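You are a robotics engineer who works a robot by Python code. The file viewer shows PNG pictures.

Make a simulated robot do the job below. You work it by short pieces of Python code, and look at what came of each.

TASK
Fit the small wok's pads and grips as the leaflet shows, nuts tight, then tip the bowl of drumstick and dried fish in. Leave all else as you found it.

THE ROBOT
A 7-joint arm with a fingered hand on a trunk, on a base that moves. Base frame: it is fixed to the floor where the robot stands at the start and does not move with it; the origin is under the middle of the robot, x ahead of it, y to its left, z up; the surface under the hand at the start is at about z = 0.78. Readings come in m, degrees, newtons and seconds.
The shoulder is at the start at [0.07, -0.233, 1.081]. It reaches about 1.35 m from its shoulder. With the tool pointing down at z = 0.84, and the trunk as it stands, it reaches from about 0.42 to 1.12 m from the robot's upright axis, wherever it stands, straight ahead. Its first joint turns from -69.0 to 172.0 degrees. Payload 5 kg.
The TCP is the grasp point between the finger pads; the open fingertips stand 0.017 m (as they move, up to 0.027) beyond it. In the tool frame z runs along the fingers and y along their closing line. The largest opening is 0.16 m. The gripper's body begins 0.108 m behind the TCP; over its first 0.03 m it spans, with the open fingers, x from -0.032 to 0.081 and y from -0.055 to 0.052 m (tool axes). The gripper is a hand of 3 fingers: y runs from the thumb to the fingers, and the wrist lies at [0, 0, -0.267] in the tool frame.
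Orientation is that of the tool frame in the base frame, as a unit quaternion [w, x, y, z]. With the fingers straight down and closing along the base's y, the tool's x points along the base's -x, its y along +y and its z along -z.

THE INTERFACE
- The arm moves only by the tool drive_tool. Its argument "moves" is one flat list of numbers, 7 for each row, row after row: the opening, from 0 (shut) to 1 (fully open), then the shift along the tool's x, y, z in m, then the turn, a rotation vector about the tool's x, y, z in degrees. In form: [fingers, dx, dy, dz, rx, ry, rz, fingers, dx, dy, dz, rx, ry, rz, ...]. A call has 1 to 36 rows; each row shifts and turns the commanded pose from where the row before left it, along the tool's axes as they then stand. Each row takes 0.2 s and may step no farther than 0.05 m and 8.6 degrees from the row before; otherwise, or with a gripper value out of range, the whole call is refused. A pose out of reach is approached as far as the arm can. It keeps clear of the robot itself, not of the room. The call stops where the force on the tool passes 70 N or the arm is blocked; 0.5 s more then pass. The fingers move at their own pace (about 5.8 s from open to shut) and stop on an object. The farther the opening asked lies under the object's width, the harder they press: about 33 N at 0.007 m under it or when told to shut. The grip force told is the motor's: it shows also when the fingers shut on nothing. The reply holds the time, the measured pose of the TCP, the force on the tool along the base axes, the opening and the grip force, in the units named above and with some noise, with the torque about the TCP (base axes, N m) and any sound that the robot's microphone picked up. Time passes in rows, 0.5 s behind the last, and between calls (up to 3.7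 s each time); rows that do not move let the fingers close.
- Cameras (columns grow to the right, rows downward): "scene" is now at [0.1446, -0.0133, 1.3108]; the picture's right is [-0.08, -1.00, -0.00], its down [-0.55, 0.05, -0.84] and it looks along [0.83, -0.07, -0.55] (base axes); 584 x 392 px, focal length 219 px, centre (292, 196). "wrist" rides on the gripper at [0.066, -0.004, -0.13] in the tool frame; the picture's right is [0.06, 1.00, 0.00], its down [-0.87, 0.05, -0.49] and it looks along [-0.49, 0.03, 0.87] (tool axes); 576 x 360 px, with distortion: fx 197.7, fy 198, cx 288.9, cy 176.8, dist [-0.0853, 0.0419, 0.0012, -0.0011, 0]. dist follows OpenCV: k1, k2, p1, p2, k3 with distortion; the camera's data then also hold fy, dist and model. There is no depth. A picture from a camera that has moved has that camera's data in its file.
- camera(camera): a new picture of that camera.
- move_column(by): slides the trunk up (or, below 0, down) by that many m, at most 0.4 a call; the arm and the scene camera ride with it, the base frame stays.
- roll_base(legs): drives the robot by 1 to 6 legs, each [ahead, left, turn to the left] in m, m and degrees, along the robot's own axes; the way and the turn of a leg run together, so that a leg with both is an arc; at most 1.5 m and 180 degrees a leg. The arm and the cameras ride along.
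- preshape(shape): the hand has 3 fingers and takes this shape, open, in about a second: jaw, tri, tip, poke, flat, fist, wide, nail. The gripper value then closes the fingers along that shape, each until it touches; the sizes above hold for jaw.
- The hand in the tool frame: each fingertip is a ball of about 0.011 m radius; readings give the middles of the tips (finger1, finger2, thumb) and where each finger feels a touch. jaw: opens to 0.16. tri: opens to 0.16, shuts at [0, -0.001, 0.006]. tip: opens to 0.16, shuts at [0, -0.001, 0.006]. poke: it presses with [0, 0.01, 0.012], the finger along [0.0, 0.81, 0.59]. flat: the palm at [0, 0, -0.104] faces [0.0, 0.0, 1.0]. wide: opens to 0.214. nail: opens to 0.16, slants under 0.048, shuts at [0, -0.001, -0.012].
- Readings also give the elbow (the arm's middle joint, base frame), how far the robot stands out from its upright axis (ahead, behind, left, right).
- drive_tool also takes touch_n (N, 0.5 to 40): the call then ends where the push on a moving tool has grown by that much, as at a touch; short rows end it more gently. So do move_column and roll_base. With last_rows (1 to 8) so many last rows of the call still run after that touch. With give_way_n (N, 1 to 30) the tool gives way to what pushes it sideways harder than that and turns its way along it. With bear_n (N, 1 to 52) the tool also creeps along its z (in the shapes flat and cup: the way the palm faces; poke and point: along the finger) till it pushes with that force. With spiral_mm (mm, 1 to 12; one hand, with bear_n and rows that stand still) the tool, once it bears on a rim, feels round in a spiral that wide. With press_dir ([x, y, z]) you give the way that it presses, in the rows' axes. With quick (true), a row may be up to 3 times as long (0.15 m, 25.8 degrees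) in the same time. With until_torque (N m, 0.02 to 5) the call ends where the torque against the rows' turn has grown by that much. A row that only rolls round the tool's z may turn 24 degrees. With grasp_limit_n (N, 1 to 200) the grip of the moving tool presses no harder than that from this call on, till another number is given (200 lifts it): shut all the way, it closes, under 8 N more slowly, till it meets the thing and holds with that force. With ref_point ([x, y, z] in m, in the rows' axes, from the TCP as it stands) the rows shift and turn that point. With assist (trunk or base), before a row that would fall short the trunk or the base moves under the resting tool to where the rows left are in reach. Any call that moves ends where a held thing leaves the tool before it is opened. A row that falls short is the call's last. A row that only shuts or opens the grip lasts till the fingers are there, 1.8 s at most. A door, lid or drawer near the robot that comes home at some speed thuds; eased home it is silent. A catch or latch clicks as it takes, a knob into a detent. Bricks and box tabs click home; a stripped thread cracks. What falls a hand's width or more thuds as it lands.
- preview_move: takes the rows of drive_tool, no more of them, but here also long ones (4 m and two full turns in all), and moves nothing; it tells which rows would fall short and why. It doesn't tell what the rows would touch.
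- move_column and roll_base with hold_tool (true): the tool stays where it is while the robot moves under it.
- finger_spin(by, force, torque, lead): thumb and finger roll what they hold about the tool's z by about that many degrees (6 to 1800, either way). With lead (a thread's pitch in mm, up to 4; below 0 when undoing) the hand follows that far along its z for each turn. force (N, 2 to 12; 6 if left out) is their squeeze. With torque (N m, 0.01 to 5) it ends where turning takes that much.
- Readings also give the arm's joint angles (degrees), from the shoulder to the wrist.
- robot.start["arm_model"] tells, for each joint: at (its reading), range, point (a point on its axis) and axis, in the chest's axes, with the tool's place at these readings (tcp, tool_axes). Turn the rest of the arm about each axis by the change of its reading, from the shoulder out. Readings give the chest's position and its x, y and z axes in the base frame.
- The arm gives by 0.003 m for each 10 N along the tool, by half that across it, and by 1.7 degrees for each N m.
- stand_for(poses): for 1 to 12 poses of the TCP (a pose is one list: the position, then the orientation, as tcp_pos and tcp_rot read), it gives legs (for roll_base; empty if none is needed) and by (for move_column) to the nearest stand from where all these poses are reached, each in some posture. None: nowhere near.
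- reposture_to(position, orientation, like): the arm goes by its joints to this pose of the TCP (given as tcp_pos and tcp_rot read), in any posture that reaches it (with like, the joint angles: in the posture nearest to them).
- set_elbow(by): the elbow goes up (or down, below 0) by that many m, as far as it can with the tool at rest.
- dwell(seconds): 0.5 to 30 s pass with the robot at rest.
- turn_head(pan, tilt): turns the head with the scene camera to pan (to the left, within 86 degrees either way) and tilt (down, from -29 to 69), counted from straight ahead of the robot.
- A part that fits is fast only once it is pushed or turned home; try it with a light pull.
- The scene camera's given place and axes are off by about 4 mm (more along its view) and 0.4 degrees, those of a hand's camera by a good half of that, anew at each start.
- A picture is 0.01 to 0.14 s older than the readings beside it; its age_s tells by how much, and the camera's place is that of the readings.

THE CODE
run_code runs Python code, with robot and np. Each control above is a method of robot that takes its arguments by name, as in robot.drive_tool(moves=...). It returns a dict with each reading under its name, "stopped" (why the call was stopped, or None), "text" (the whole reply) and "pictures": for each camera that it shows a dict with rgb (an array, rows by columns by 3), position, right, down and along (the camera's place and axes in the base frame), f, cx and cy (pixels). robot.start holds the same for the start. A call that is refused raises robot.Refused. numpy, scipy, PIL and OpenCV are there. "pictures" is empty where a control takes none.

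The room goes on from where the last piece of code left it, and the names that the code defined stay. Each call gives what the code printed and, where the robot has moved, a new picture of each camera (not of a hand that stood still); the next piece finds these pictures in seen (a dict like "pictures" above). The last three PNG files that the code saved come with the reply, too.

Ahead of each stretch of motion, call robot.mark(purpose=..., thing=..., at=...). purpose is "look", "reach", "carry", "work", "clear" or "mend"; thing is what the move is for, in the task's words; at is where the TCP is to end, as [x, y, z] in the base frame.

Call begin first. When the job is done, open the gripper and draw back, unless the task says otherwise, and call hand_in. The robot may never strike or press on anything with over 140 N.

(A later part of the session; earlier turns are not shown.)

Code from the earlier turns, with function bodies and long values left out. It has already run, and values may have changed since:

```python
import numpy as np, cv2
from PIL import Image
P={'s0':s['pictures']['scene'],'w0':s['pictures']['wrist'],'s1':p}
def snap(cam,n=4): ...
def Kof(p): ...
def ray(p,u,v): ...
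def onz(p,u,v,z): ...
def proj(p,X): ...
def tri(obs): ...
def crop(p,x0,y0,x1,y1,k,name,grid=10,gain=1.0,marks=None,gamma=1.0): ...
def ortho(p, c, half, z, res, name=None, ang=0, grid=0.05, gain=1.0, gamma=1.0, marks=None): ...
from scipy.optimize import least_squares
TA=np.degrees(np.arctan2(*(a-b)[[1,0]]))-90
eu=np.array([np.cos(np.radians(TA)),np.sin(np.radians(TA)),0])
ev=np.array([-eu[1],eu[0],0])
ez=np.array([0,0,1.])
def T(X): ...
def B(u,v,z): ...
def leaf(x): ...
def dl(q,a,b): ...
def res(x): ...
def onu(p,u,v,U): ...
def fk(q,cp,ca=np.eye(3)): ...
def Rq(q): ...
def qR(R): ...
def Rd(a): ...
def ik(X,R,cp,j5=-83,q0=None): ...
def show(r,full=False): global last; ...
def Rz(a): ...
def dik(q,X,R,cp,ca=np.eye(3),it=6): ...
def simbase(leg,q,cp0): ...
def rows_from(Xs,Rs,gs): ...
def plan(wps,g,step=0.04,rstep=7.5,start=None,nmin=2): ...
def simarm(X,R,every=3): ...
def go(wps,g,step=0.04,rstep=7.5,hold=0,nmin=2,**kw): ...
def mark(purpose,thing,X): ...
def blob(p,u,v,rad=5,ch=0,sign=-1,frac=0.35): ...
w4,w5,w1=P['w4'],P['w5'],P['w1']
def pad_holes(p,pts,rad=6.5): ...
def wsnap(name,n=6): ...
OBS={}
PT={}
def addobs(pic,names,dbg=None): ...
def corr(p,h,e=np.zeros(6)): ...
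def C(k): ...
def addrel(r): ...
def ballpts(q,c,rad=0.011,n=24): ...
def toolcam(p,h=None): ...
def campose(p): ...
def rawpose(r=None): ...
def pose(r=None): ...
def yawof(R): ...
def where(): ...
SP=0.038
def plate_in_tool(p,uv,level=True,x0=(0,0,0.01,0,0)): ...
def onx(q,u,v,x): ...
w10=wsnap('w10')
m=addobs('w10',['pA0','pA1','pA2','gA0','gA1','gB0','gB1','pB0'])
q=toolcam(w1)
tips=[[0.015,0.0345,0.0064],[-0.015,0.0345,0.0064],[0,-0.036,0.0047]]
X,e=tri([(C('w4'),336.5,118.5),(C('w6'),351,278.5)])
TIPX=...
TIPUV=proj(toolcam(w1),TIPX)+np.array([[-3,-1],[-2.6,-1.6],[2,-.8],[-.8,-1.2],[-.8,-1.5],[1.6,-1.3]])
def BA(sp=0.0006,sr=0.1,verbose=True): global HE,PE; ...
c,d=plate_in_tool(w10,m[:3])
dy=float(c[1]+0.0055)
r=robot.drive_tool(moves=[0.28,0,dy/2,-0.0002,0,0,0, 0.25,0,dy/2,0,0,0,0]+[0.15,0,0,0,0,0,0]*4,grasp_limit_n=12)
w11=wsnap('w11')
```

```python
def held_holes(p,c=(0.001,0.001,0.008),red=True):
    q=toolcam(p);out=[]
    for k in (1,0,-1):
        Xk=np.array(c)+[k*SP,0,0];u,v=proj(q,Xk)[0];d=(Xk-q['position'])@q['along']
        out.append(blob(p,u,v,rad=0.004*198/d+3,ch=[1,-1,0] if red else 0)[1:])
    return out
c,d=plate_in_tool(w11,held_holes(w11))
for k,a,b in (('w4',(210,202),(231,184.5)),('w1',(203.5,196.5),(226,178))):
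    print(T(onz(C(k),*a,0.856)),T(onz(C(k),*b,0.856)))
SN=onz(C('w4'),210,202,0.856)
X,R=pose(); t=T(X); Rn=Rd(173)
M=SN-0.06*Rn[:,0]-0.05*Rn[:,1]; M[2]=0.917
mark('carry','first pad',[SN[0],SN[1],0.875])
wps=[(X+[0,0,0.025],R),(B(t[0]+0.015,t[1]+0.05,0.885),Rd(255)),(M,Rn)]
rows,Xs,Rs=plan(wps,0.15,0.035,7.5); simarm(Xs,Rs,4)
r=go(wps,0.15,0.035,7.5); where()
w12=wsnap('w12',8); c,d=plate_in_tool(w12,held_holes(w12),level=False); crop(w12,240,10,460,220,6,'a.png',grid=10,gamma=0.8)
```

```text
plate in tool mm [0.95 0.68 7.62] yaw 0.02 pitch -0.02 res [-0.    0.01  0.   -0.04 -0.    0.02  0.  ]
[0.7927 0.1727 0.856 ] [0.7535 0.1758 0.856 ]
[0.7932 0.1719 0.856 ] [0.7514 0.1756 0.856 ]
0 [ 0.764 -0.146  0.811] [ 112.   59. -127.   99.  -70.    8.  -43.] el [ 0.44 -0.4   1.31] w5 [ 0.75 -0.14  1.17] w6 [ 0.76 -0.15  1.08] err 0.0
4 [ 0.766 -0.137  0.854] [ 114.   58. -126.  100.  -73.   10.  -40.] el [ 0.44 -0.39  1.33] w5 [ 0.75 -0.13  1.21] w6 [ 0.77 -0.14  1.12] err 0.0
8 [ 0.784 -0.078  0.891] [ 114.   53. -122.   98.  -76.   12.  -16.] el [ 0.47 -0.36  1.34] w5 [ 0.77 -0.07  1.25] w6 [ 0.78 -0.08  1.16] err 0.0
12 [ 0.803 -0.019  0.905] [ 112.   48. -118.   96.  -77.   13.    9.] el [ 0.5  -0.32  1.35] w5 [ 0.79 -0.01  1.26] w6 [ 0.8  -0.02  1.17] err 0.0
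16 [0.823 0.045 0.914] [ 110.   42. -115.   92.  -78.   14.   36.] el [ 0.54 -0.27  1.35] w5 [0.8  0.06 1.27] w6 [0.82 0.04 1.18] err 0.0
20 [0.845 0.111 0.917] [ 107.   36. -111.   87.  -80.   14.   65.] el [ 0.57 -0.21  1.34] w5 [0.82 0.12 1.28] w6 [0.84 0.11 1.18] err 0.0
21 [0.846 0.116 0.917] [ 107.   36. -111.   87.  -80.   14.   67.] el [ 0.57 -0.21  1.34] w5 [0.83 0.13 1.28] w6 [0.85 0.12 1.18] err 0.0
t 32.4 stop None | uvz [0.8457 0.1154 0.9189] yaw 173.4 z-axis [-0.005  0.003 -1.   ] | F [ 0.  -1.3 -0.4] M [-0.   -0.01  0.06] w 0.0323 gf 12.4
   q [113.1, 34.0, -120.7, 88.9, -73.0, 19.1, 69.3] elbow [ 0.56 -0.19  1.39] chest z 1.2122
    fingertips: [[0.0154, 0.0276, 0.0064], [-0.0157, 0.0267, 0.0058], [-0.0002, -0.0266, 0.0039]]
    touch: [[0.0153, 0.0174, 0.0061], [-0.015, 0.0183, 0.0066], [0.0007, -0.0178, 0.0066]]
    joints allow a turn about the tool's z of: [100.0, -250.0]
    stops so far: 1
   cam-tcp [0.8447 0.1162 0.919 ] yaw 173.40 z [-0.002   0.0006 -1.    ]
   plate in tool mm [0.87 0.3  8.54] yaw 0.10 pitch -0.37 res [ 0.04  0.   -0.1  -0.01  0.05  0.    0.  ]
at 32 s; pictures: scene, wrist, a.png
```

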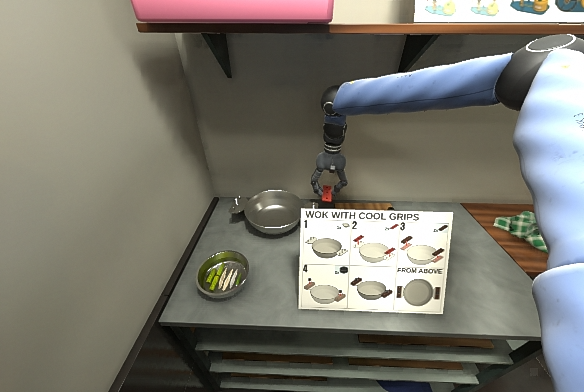

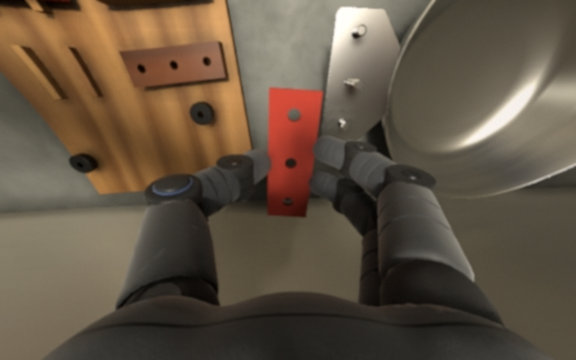

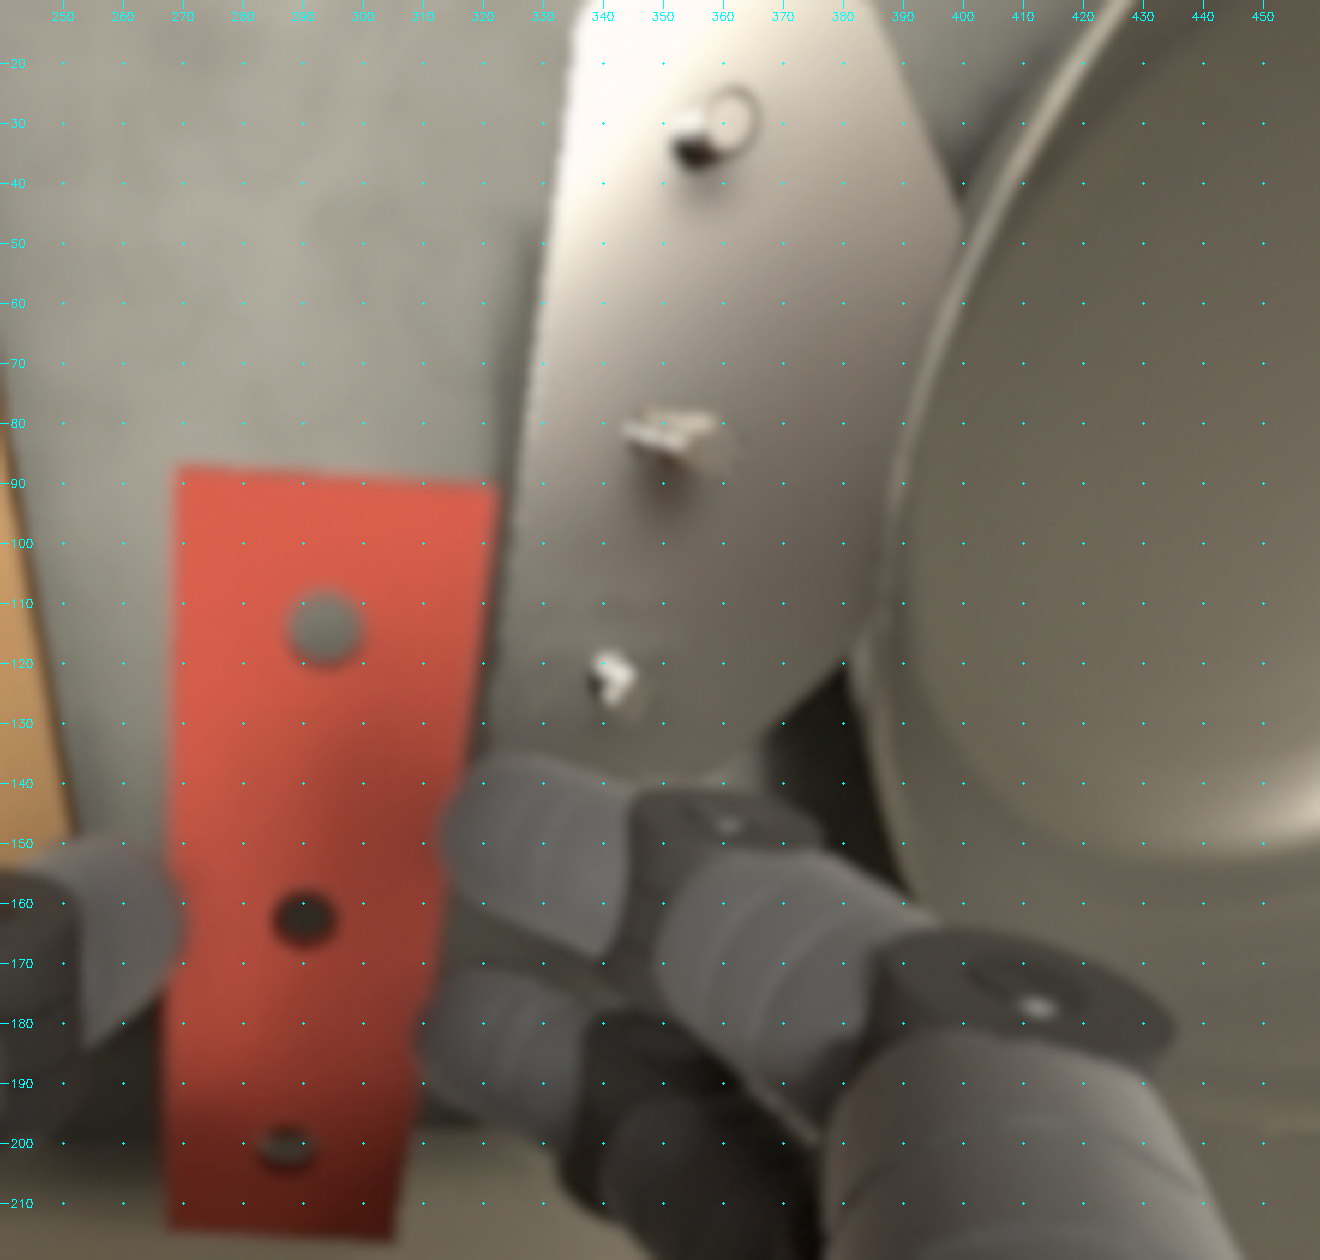

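```python
w12=wsnap('w12',20)
m=addobs('w12',['gA0','gA1','gA2','n1']); print(np.array(m)-proj(C('w12'),[PT[n] for n in ['gA0','gA1','gA2','n1']]))
BA(verbose=False); print(PE['w12'][:3]*1e3,np.degrees(PE['w12'][3:]))
def tiles(p,cs,name,h=14,k=18,marks=None):
    out=[]
    for (u,v) in cs:
        x0,y0=max(0,int(round(u))-h),max(0,int(round(v))-h)
        a=p['rgb'][y0:y0+2*h,x0:x0+2*h].astype(float); a=np.log(a+15); l,hh=np.percentile(a,[1,99]); a=np.clip((a-l)/(hh-l),0,1)*255
        q=dict(p);q['rgb']=p['rgb'].copy();q['rgb'][y0:y0+2*h,x0:x0+2*h]=a.astype(np.uint8)
        crop(q,x0,y0,x0+2*h,y0+2*h,k,'/tmp/t.bmp',grid=5,marks=marks);out.append(np.array(Image.open('/tmp/t.bmp')))
    Image.fromarray(np.hstack(out)).save(name)
tiles(w12,[(358,31),(353,83),(342,124)],'a.png')
crop(w12,310,0,410,150,8,'b.png')
```

```text
[[ 0.3011 -1.3647]
 [ 0.3806 -1.3347]
 [ 0.4748 -1.344 ]
 [-0.4016 -1.1261]]
HE mm [-0.71 -0.63 -4.23] deg [-0.12 -0.06  0.05] sd [0.52 0.46 0.51] [0.14 0.14 0.09] rms px 0.166
[-0.1127  0.5443  0.067 ] [-0.0388  0.0007 -0.0774]
at 32 s; pictures: a.png, b.png
```

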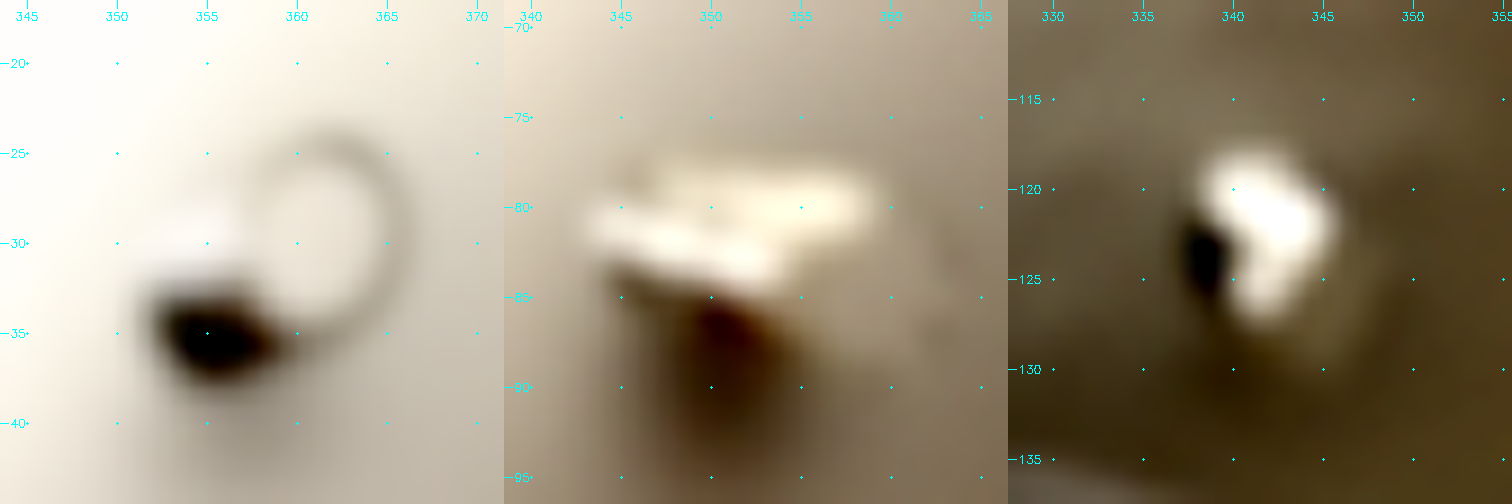

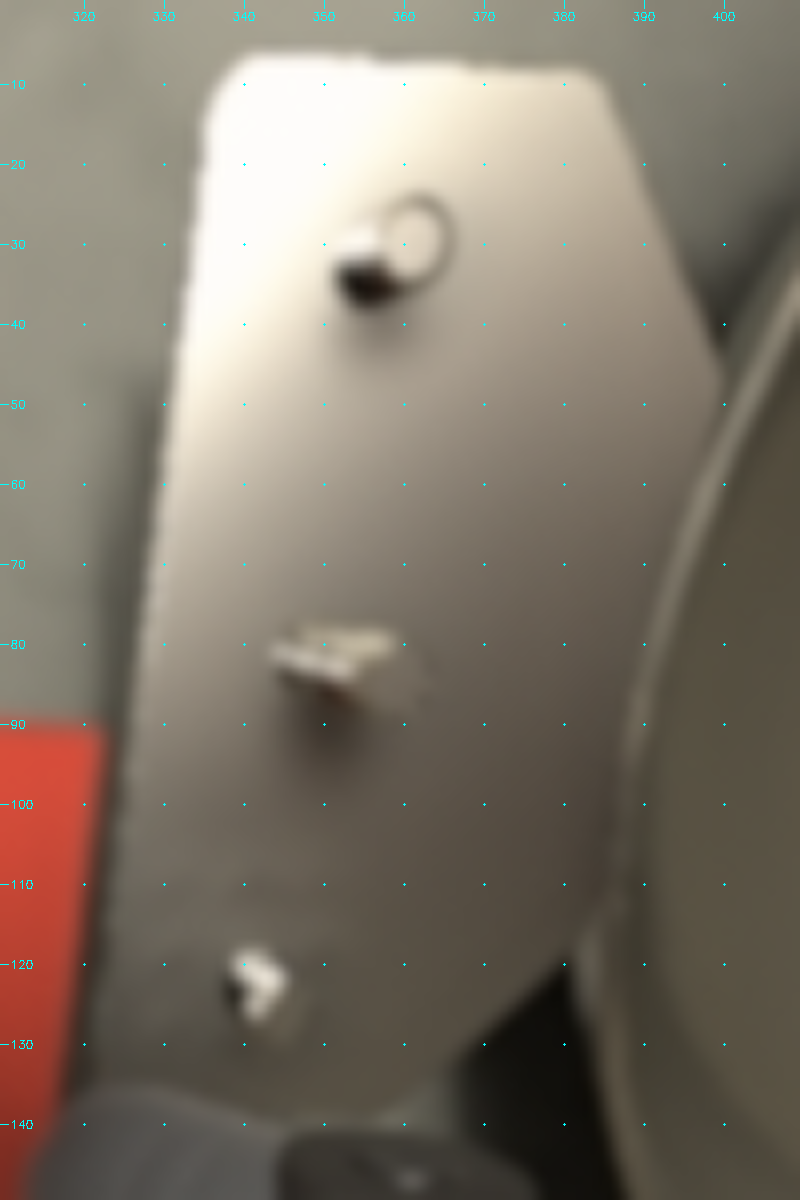

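```python
def earpts(x):
    u,v,a,ze,hp,hs=x; d=Rd(a)[:,0]; c=B(u,v,ze)
    return {'b0':c+SP*d,'b1':c,'b2':c-SP*d,'t0':c+SP*d+hp*ez,'t1':c+hs*ez,'t2':c-SP*d+hp*ez}
def fitear(obs,x0,prior=None):
    def res(x):
        Q=earpts(x);o=[(proj(p,Q[n])[0]-uv)/sg for p,n,uv,sg in obs]
        if prior is not None: o.append((x-x0)/prior)
        return np.concatenate(o)
    x0=np.array(x0,float);f=least_squares(res,x0,x_scale=[.001,.001,1,.001,.001,.001])
    print(f.x.round(4),'sd',np.sqrt(np.diag(np.linalg.inv(f.jac.T@f.jac))).round(4),'\nres',f.fun.round(1));return f.x
c12,c4,c1=C('w12'),C('w4'),C('w1')
obsN=[(c12,'t0',(361.2,29.6),.25),(c12,'b0',(355.8,32.6),.5),(c12,'b1',(347.3,81),.6),(c12,'t1',(358.3,84.3),.6),(c12,'b2',(341.2,121.6),.5),(c12,'t2',(344.6,126.2),.5),
 (c4,'b0',(230.6,184),1),(c4,'t0',(227.7,190.3),1),(c4,'b1',(210,201.5),1),(c4,'t1',(200.5,217),1),(c4,'b2',(192.5,216),1)]
EN=fitear(obsN,[0.793,0.172,174,0.856,0.014,0.03])
def rings(p,x,rad=0.0035):
    t=np.linspace(0,2*np.pi,12,endpoint=False)[:,None]
    return np.vstack([proj(p,c+rad*(np.cos(t)*eu+np.sin(t)*ev)) for c in earpts(x).values()])
tiles(w12,[(358,31),(353,83),(342,124)],'a.png',marks=rings(c12,EN))
tiles(w4,[(229,187),(205,209),(192,218)],'b.png',marks=rings(c4,EN))
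ortho(c12,B(*EN[:2],0),0.07,EN[3],0.00015,'c.png',ang=TA+EN[2],grid=0,marks=[earpts(EN)[k] for k in ('b0','b1','b2')]+[B(*EN[:2],0)+Rd(EN[2])@[a,b,0] for a in np.linspace(-0.054,0.054,7) for b in (-0.0175,0.0175)])
```

```text
[  0.7908   0.1725 174.3789   0.8555   0.0144   0.0313] sd [0.0001 0.0002 0.2903 0.0007 0.0009 0.0012] 
res [-0.2 -0.2 -0.5 -0.2  0.6  0.7 -0.2 -0.3 -0.3  1.3 -0.  -0.2  0.9  0.3  0.6  0.8  0.7 -0.6  0.8  0.7 -0.3 -0.3]
at 32 s; pictures: a.png, b.png, c.png
```

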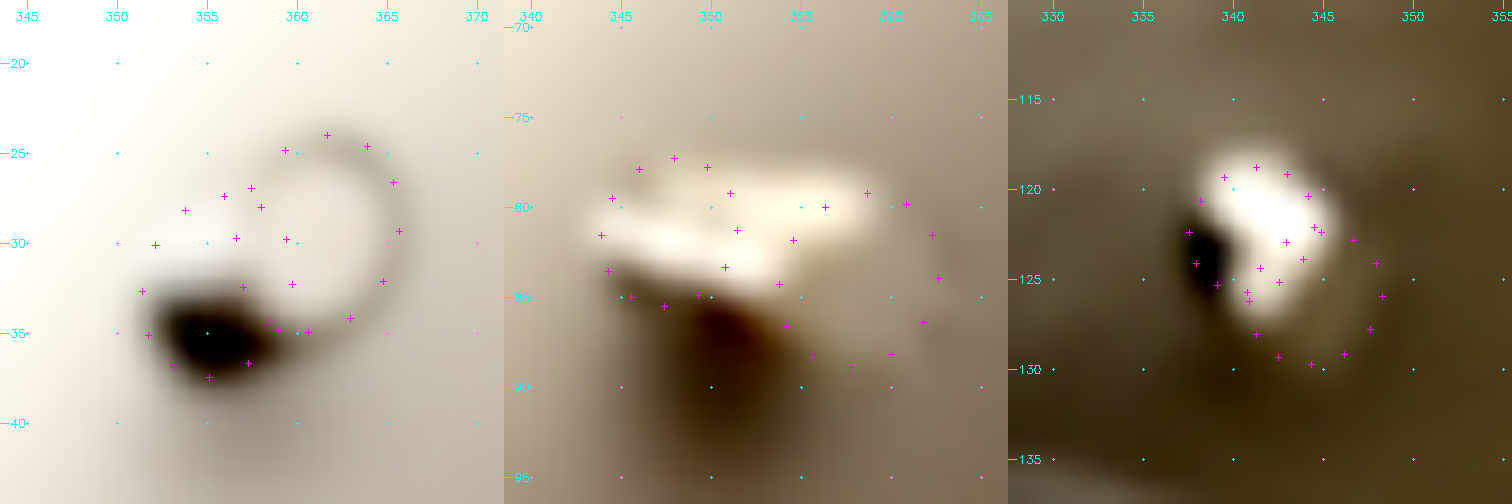

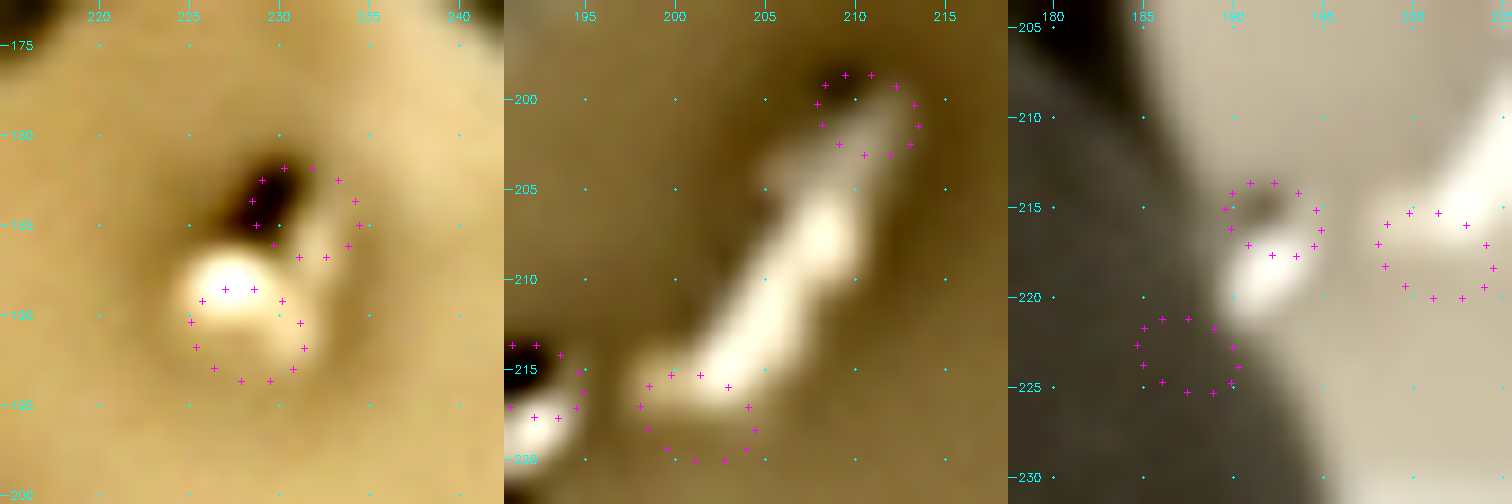

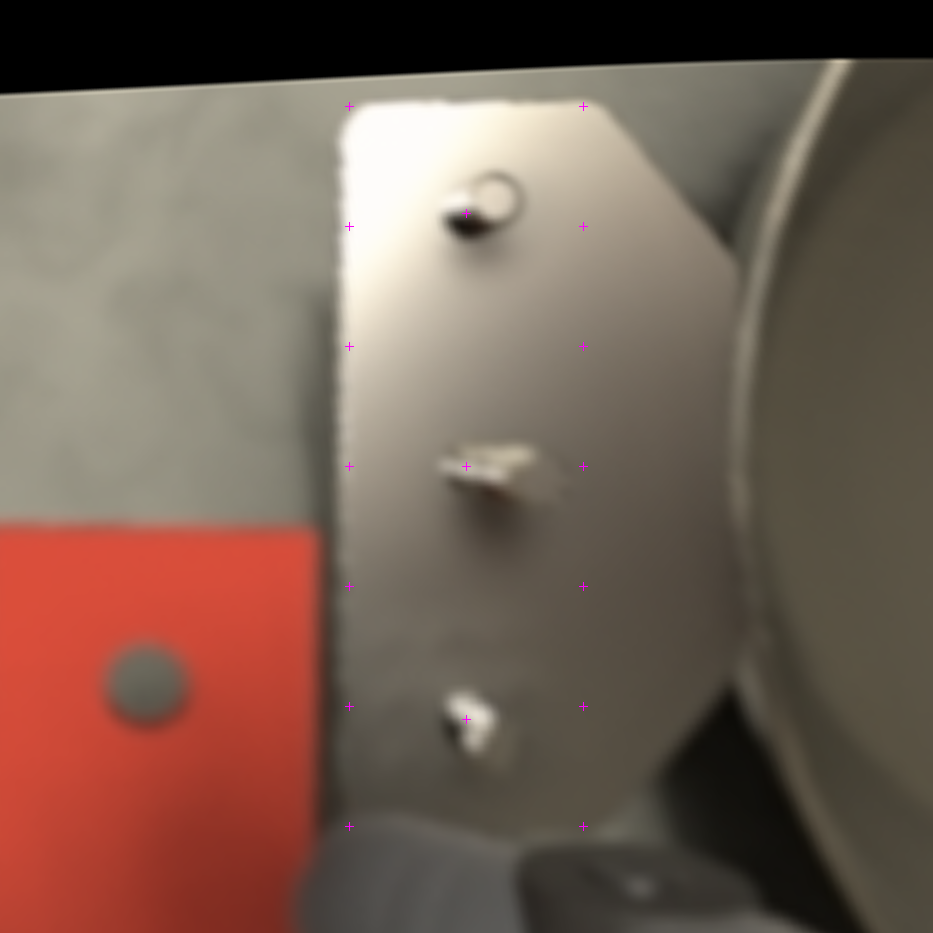

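```python
EN[2]=174.3
c,d=plate_in_tool(w12,held_holes(w12),level=False)
def target(E,c,d,z):
    R=Rd(E[2]+np.degrees(np.arctan2(d[1],d[0]))); X=B(E[0],E[1],z)-R@np.array([c[0],c[1],0]); return X,R
def truepose(k):
    p=C(k);q=toolcam(P[k]);Rc=np.stack([p['right'],p['down'],p['along']],1);Rt=np.stack([q['right'],q['down'],q['along']],1)
    R=Rc@Rt.T;return p['position']-R@q['position'],R
def locate(k,names,sp=0.0006,sr=0.1):
    m=addobs(k,names); Q=np.array([PT[n] for n in names])
    f=least_squares(lambda e:np.r_[e[:3]/sp,e[3:]/np.radians(sr),((proj(corr(P[k],HE,e),Q)-m)/0.25).ravel()],np.zeros(6),x_scale=0.001,loss='soft_l1',f_scale=2)
    PE[k]=f.x;print('   pose fix',(f.x[:3]*1e3).round(2),np.degrees(f.x[3:]).round(2),'res',(f.fun[6:]*.25).round(2));return m
def offset(k,E,c,d):
    X,R=truepose(k);e=Rd(E[2]).T@(B(E[0],E[1],E[3])-(X+R@c));dd=T(R@d);ya=(E[2]-np.degrees(np.arctan2(dd[1],dd[0]))+180)%360-180
    print('   stud foot from held middle, mm',(e*1e3).round(2),'yaw to add %.2f'%ya);return e,ya
G,Rg=target(EN,c,d,0.905)
r=go([(G,Rg)],0.15,0.025,nmin=5,hold=1); where()
w13=wsnap('w13',10); locate('w13',['gA0','gA1','gA2','gB0','gB1','gB2'])
c2,d2=plate_in_tool(w13,held_holes(w13),level=False); e,ya=offset('w13',EN,c,d)
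crop(w13,200,70,400,240,7,'a.png',grid=10,gamma=0.8,marks=proj(C('w13'),[earpts(EN)[k] for k in ('t0','t1','t2')]))
```

```text
plate in tool mm [0.71 0.38 8.72] yaw 0.05 pitch -0.26 res [ 0.04  0.   -0.09 -0.01  0.05  0.    0.  ]
t 34.1 stop None | uvz [0.7929 0.174  0.9063] yaw 174.0 z-axis [-0.003  0.003 -1.   ] | F [ 0.3  0.1 -1.1] M [-0.04 -0.01  0.03] w 0.0323 gf 11.5
   q [112.0, 32.4, -118.0, 96.0, -72.4, 16.5, 77.8] elbow [ 0.56 -0.18  1.38] chest z 1.2125
    fingertips: [[0.0154, 0.0276, 0.0064], [-0.0157, 0.0267, 0.0058], [-0.0002, -0.0266, 0.0039]]
    touch: [[0.0152, 0.0179, 0.0065], [-0.015, 0.0183, 0.0057], [-0.0002, -0.0187, 0.0062]]
    joints allow a turn about the tool's z of: [90.0, -260.0]
    stops so far: 1
   cam-tcp [0.7922 0.1718 0.9068] yaw 173.99 z [-0.0053  0.0011 -1.    ]
   pose fix [-0.38 -0.34  1.16] [-0.05  0.17 -0.01] res [-0.28 -0.18 -0.08 -0.22  0.03  0.02  0.74  0.71 -0.24 -0.06 -0.14 -0.2 ]
   plate in tool mm [0.68 0.41 8.61] yaw 0.06 pitch -0.76 res [-0.01 -0.    0.03  0.   -0.01 -0.    0.  ]
   stud foot from held middle, mm [ 1.06  0.04 41.53] yaw to add 0.27
at 34 s; pictures: scene, wrist, a.png
```

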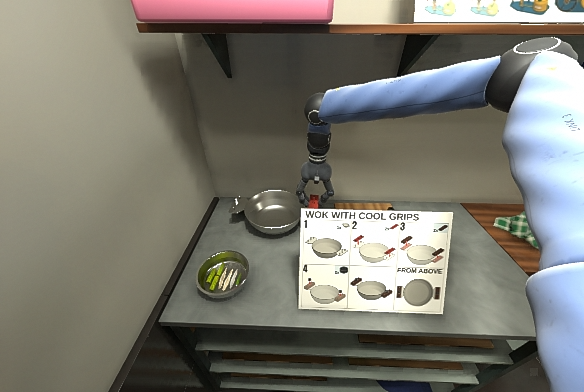

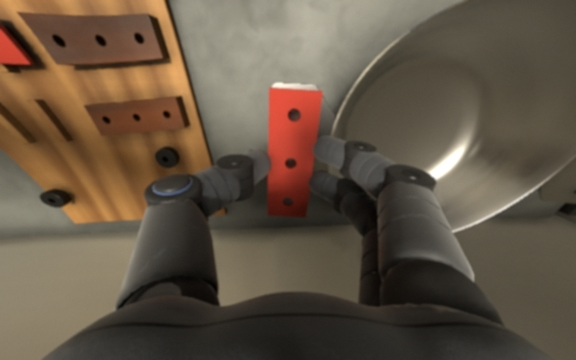

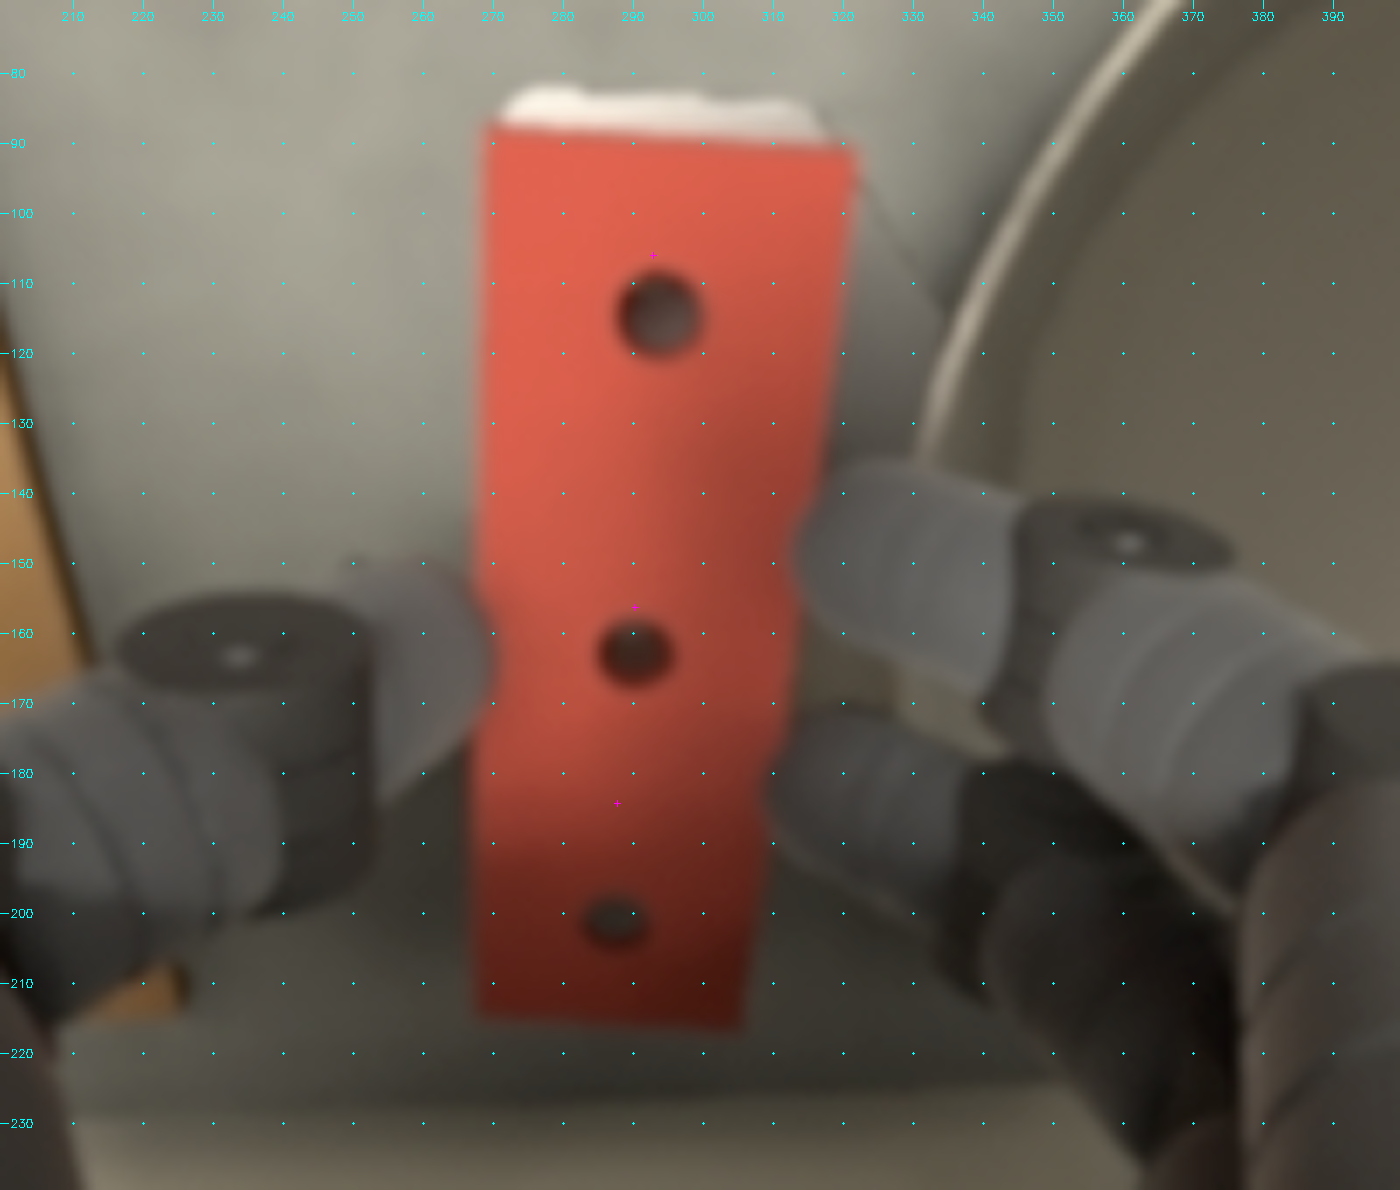

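```python
def earview(k,E,res=0.0001):
    a=ortho(C(k),B(*E[:2],0)+Rd(E[2])@[0.035,0.01,0],0.04,E[3],res,None,ang=TA+E[2],grid=0,marks=[B(*E[:2],0)+Rd(E[2])@[a,b,0] for a in (0.055,0.045,0.03) for b in (-0.018,0,0.018,0.04)])
    return a
Image.fromarray(np.hstack([earview('w12',EN),earview('w13',EN)])).save('a.png')
```

```text
at 34 s; pictures: a.png
```

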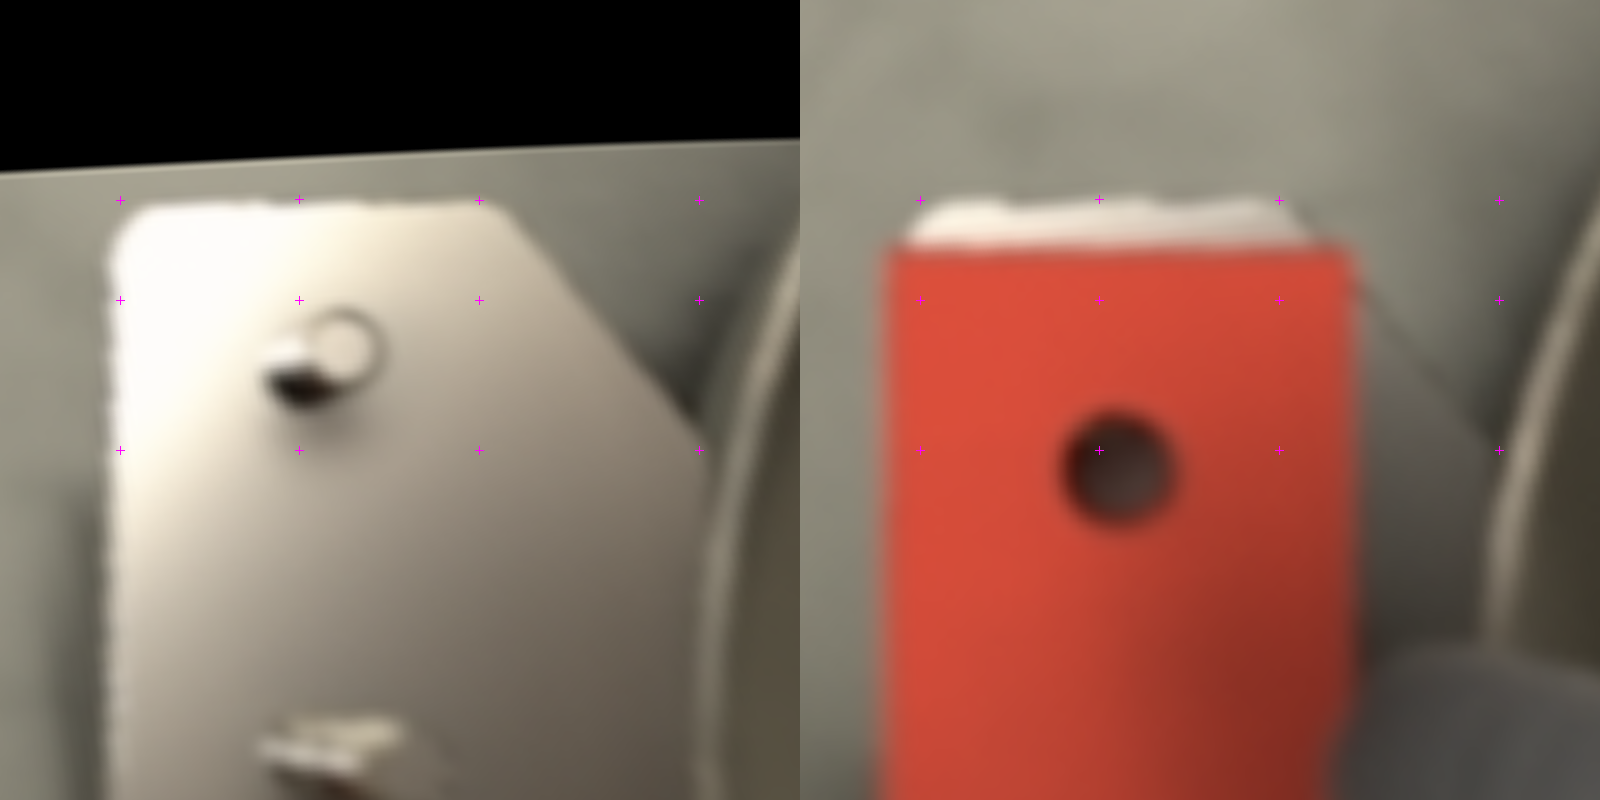

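```python
def lower(g,dxy,dyaw,z,E,step=0.003,touch=3,first=0.001,**kw):
    X,R=pose(); X1=X+Rd(E[2])@np.array([dxy[0],dxy[1],first]); R1=Rz(dyaw)@R
    n=int(np.ceil((X1[2]-z)/step)); Xs=[X,X1,X1+[0,0,-0.0002]]+[np.r_[X1[:2],zz] for zz in np.linspace(X1[2],z,n+1)[1:]]
    r=robot.drive_tool(moves=rows_from(Xs,[R]+[R1]*(len(Xs)-1),[g]*len(Xs)),touch_n=touch,**kw); show(r); where(); return r
r=lower(0.15,(0.0012,-0.0012),0.27,0.873,EN)
w14=wsnap('w14',8); c2,d2=plate_in_tool(w14,held_holes(w14),level=False)
crop(w14,200,70,400,240,7,'a.png',grid=10,gamma=0.8)
Image.fromarray(np.hstack([earview('w12',EN),earview('w14',EN)])).save('b.png')
```

```text
t 36.9 stop stopped in row 12: the force on the tool changed by as much as was asked; the commanded pose now lies on the row's line, as far along as the tool got | uvz [0.7909 0.1736 0.8805] yaw 174.5 z-axis [-0.005  0.003 -1.   ] | F [-0.1 -0.2 -0.6] M [-0.02 -0.01  0.02] w 0.0323 gf 11.6
   q [110.0, 32.6, -118.0, 96.1, -71.4, 14.8, 77.5] elbow [ 0.57 -0.18  1.36] chest z 1.2125
    fingertips: [[0.0154, 0.0276, 0.0064], [-0.0157, 0.0267, 0.0058], [-0.0002, -0.0266, 0.0039]]
    touch: [[0.0158, 0.0183, 0.006], [-0.0153, 0.0181, 0.006], [-0.0001, -0.0179, 0.0068]]
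    joints allow a turn about the tool's z of: [90.0, -260.0]
    stops so far: 1
    stopped in row 12: the force on the tool changed by as much as was asked; the commanded pose now lies on the row's line, as far along as the tool got
   cam-tcp [0.7928 0.1717 0.8809] yaw 174.47 z [-0.0053  0.0034 -1.    ]
   plate in tool mm [ 4.3  -0.22 -2.26] yaw -0.10 pitch -8.42 res [-0.13 -0.01  0.3   0.02 -0.17 -0.01  0.02]
at 37 s; pictures: scene, wrist, a.png, b.png
```

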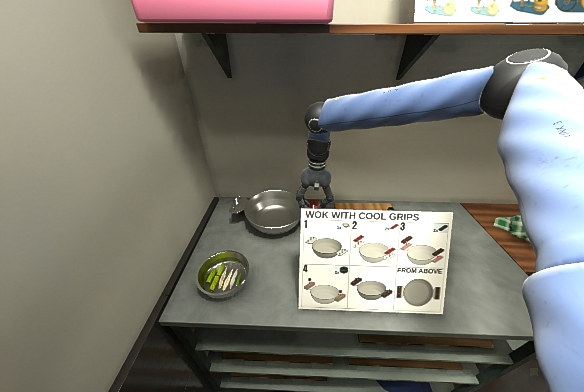

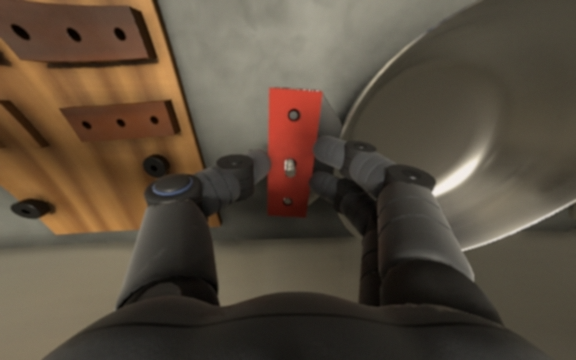

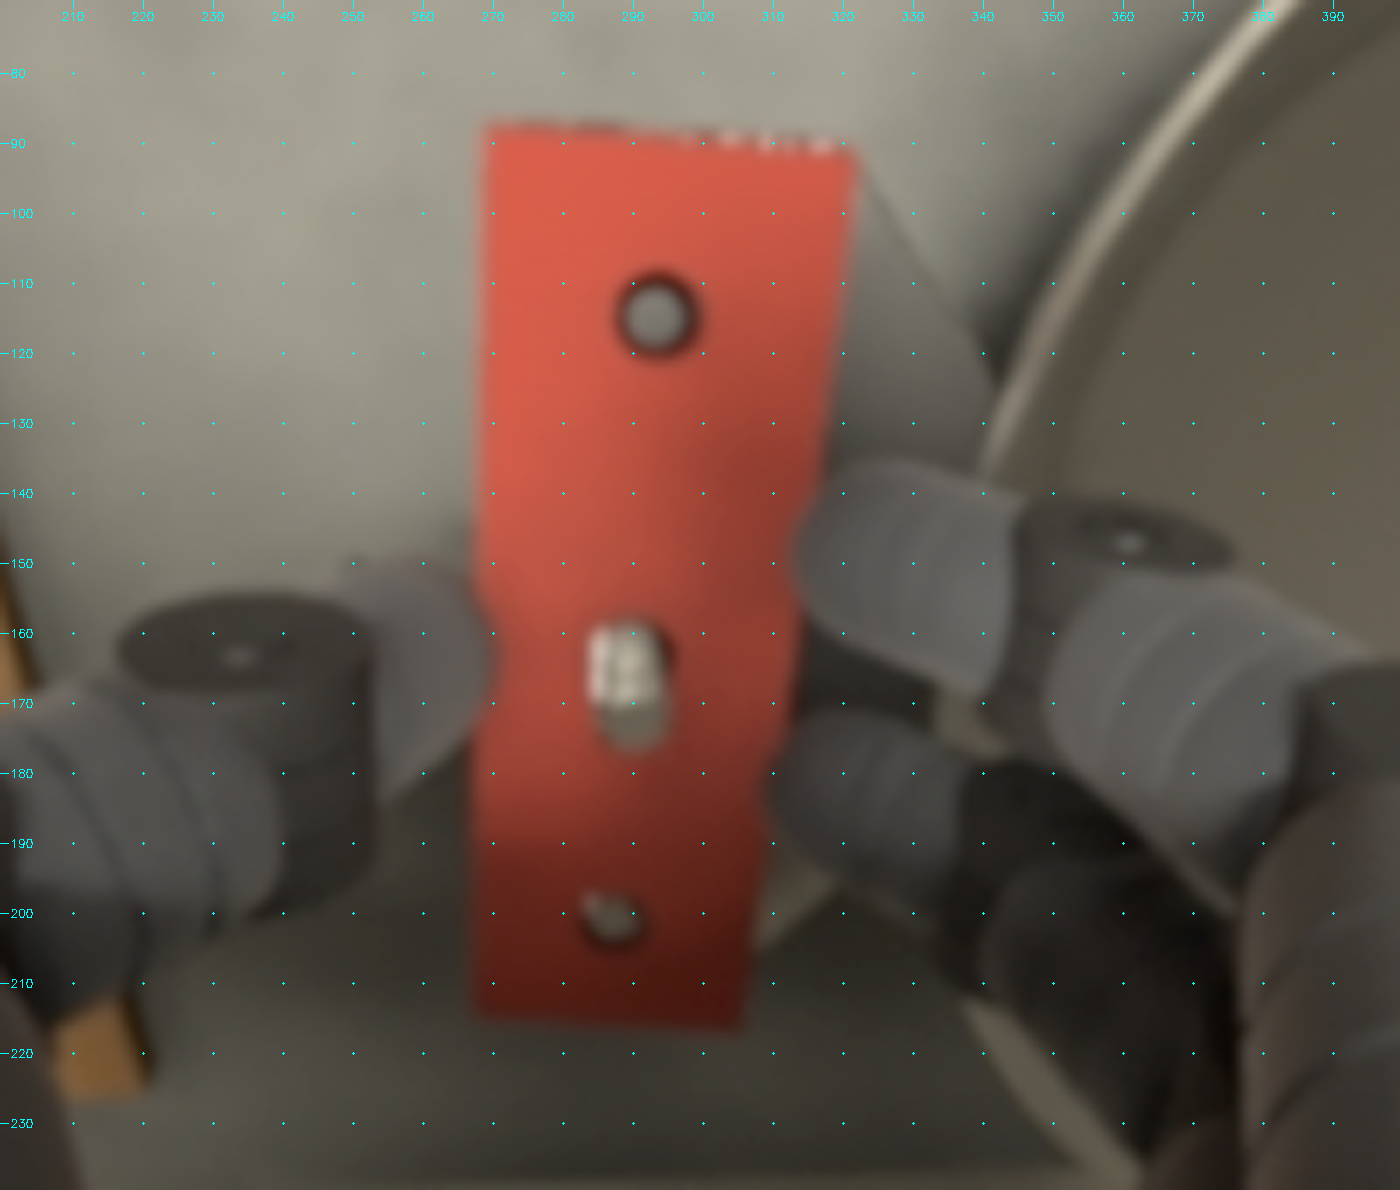

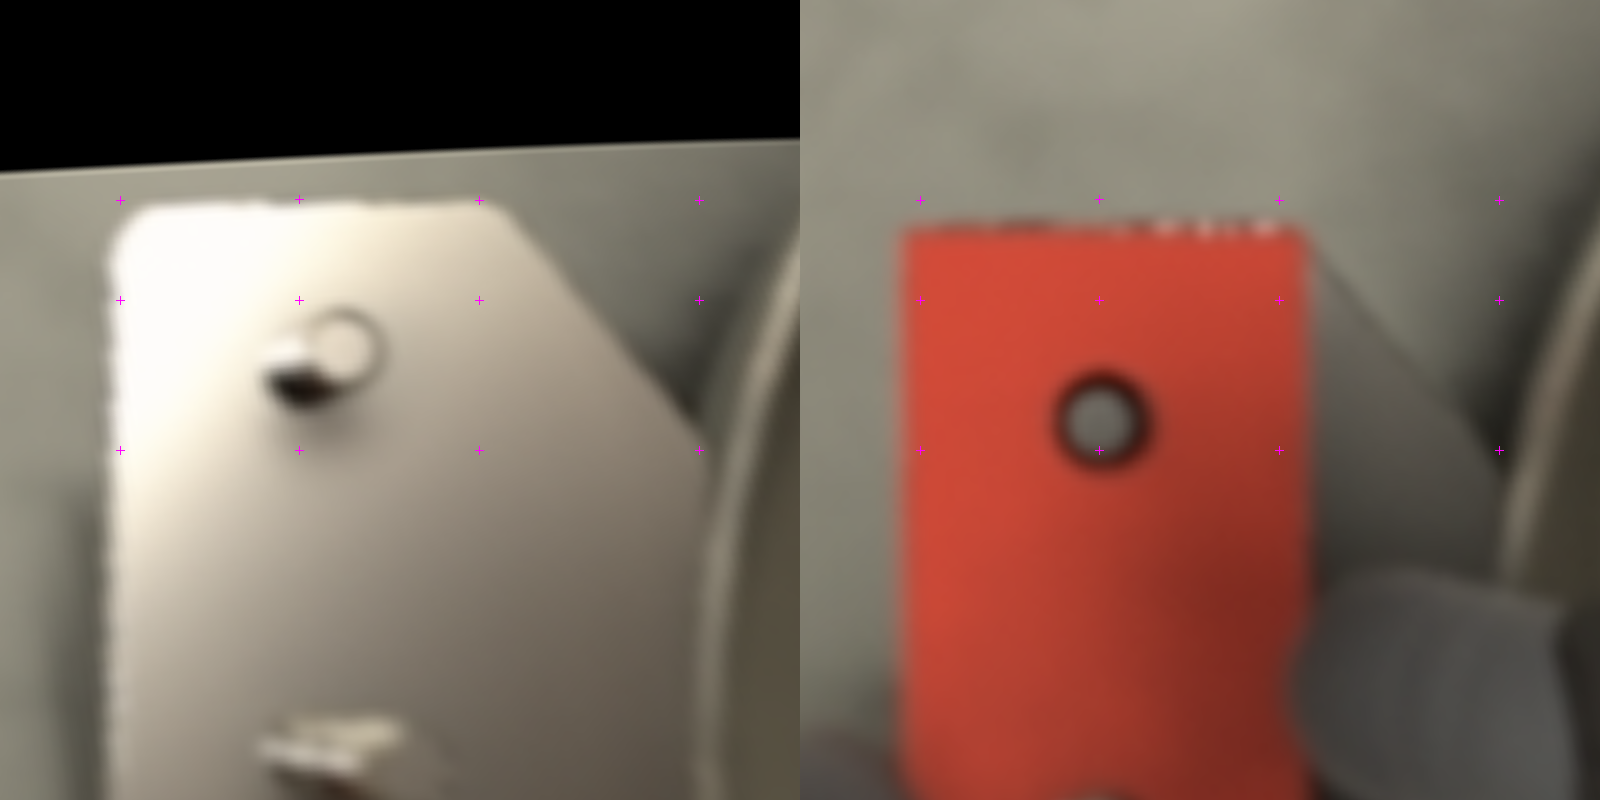

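```python
r=robot.drive_tool(moves=[0.15,0,-0.0001,0.0015,0,0,0]*4,touch_n=3.5); show(r); where()
w15=wsnap('w15',8)
crop(w15,200,70,400,240,7,'a.png',grid=10,gamma=0.8)
Image.fromarray(np.hstack([earview('w12',EN),earview('w15',EN)])).save('b.png')
```

```text
t 38.4 stop stopped in row 4: the force on the tool changed by as much as was asked; the commanded pose now lies on the row's line, as far along as the tool got | uvz [0.7914 0.1727 0.8766] yaw 174.5 z-axis [-0.008  0.004 -1.   ] | F [-0.1  0.  -1.1] M [-0.01  0.    0.02] w 0.0323 gf 12.1
   q [109.7, 32.7, -118.0, 96.1, -71.2, 14.5, 77.4] elbow [ 0.57 -0.18  1.36] chest z 1.2125
    fingertips: [[0.0154, 0.0276, 0.0064], [-0.0157, 0.0267, 0.0058], [-0.0002, -0.0266, 0.0039]]
    touch: [[0.015, 0.018, 0.0068], [-0.0144, 0.0181, 0.0064], [-0.0005, -0.0179, 0.0072]]
    joints allow a turn about the tool's z of: [90.0, -260.0]
    stops so far: 1
    stopped in row 4: the force on the tool changed by as much as was asked; the commanded pose now lies on the row's line, as far along as the tool got
   cam-tcp [0.7907 0.172  0.8766] yaw 174.54 z [-0.0046  0.0036 -1.    ]
at 38 s; pictures: scene, wrist, a.png, b.png
```

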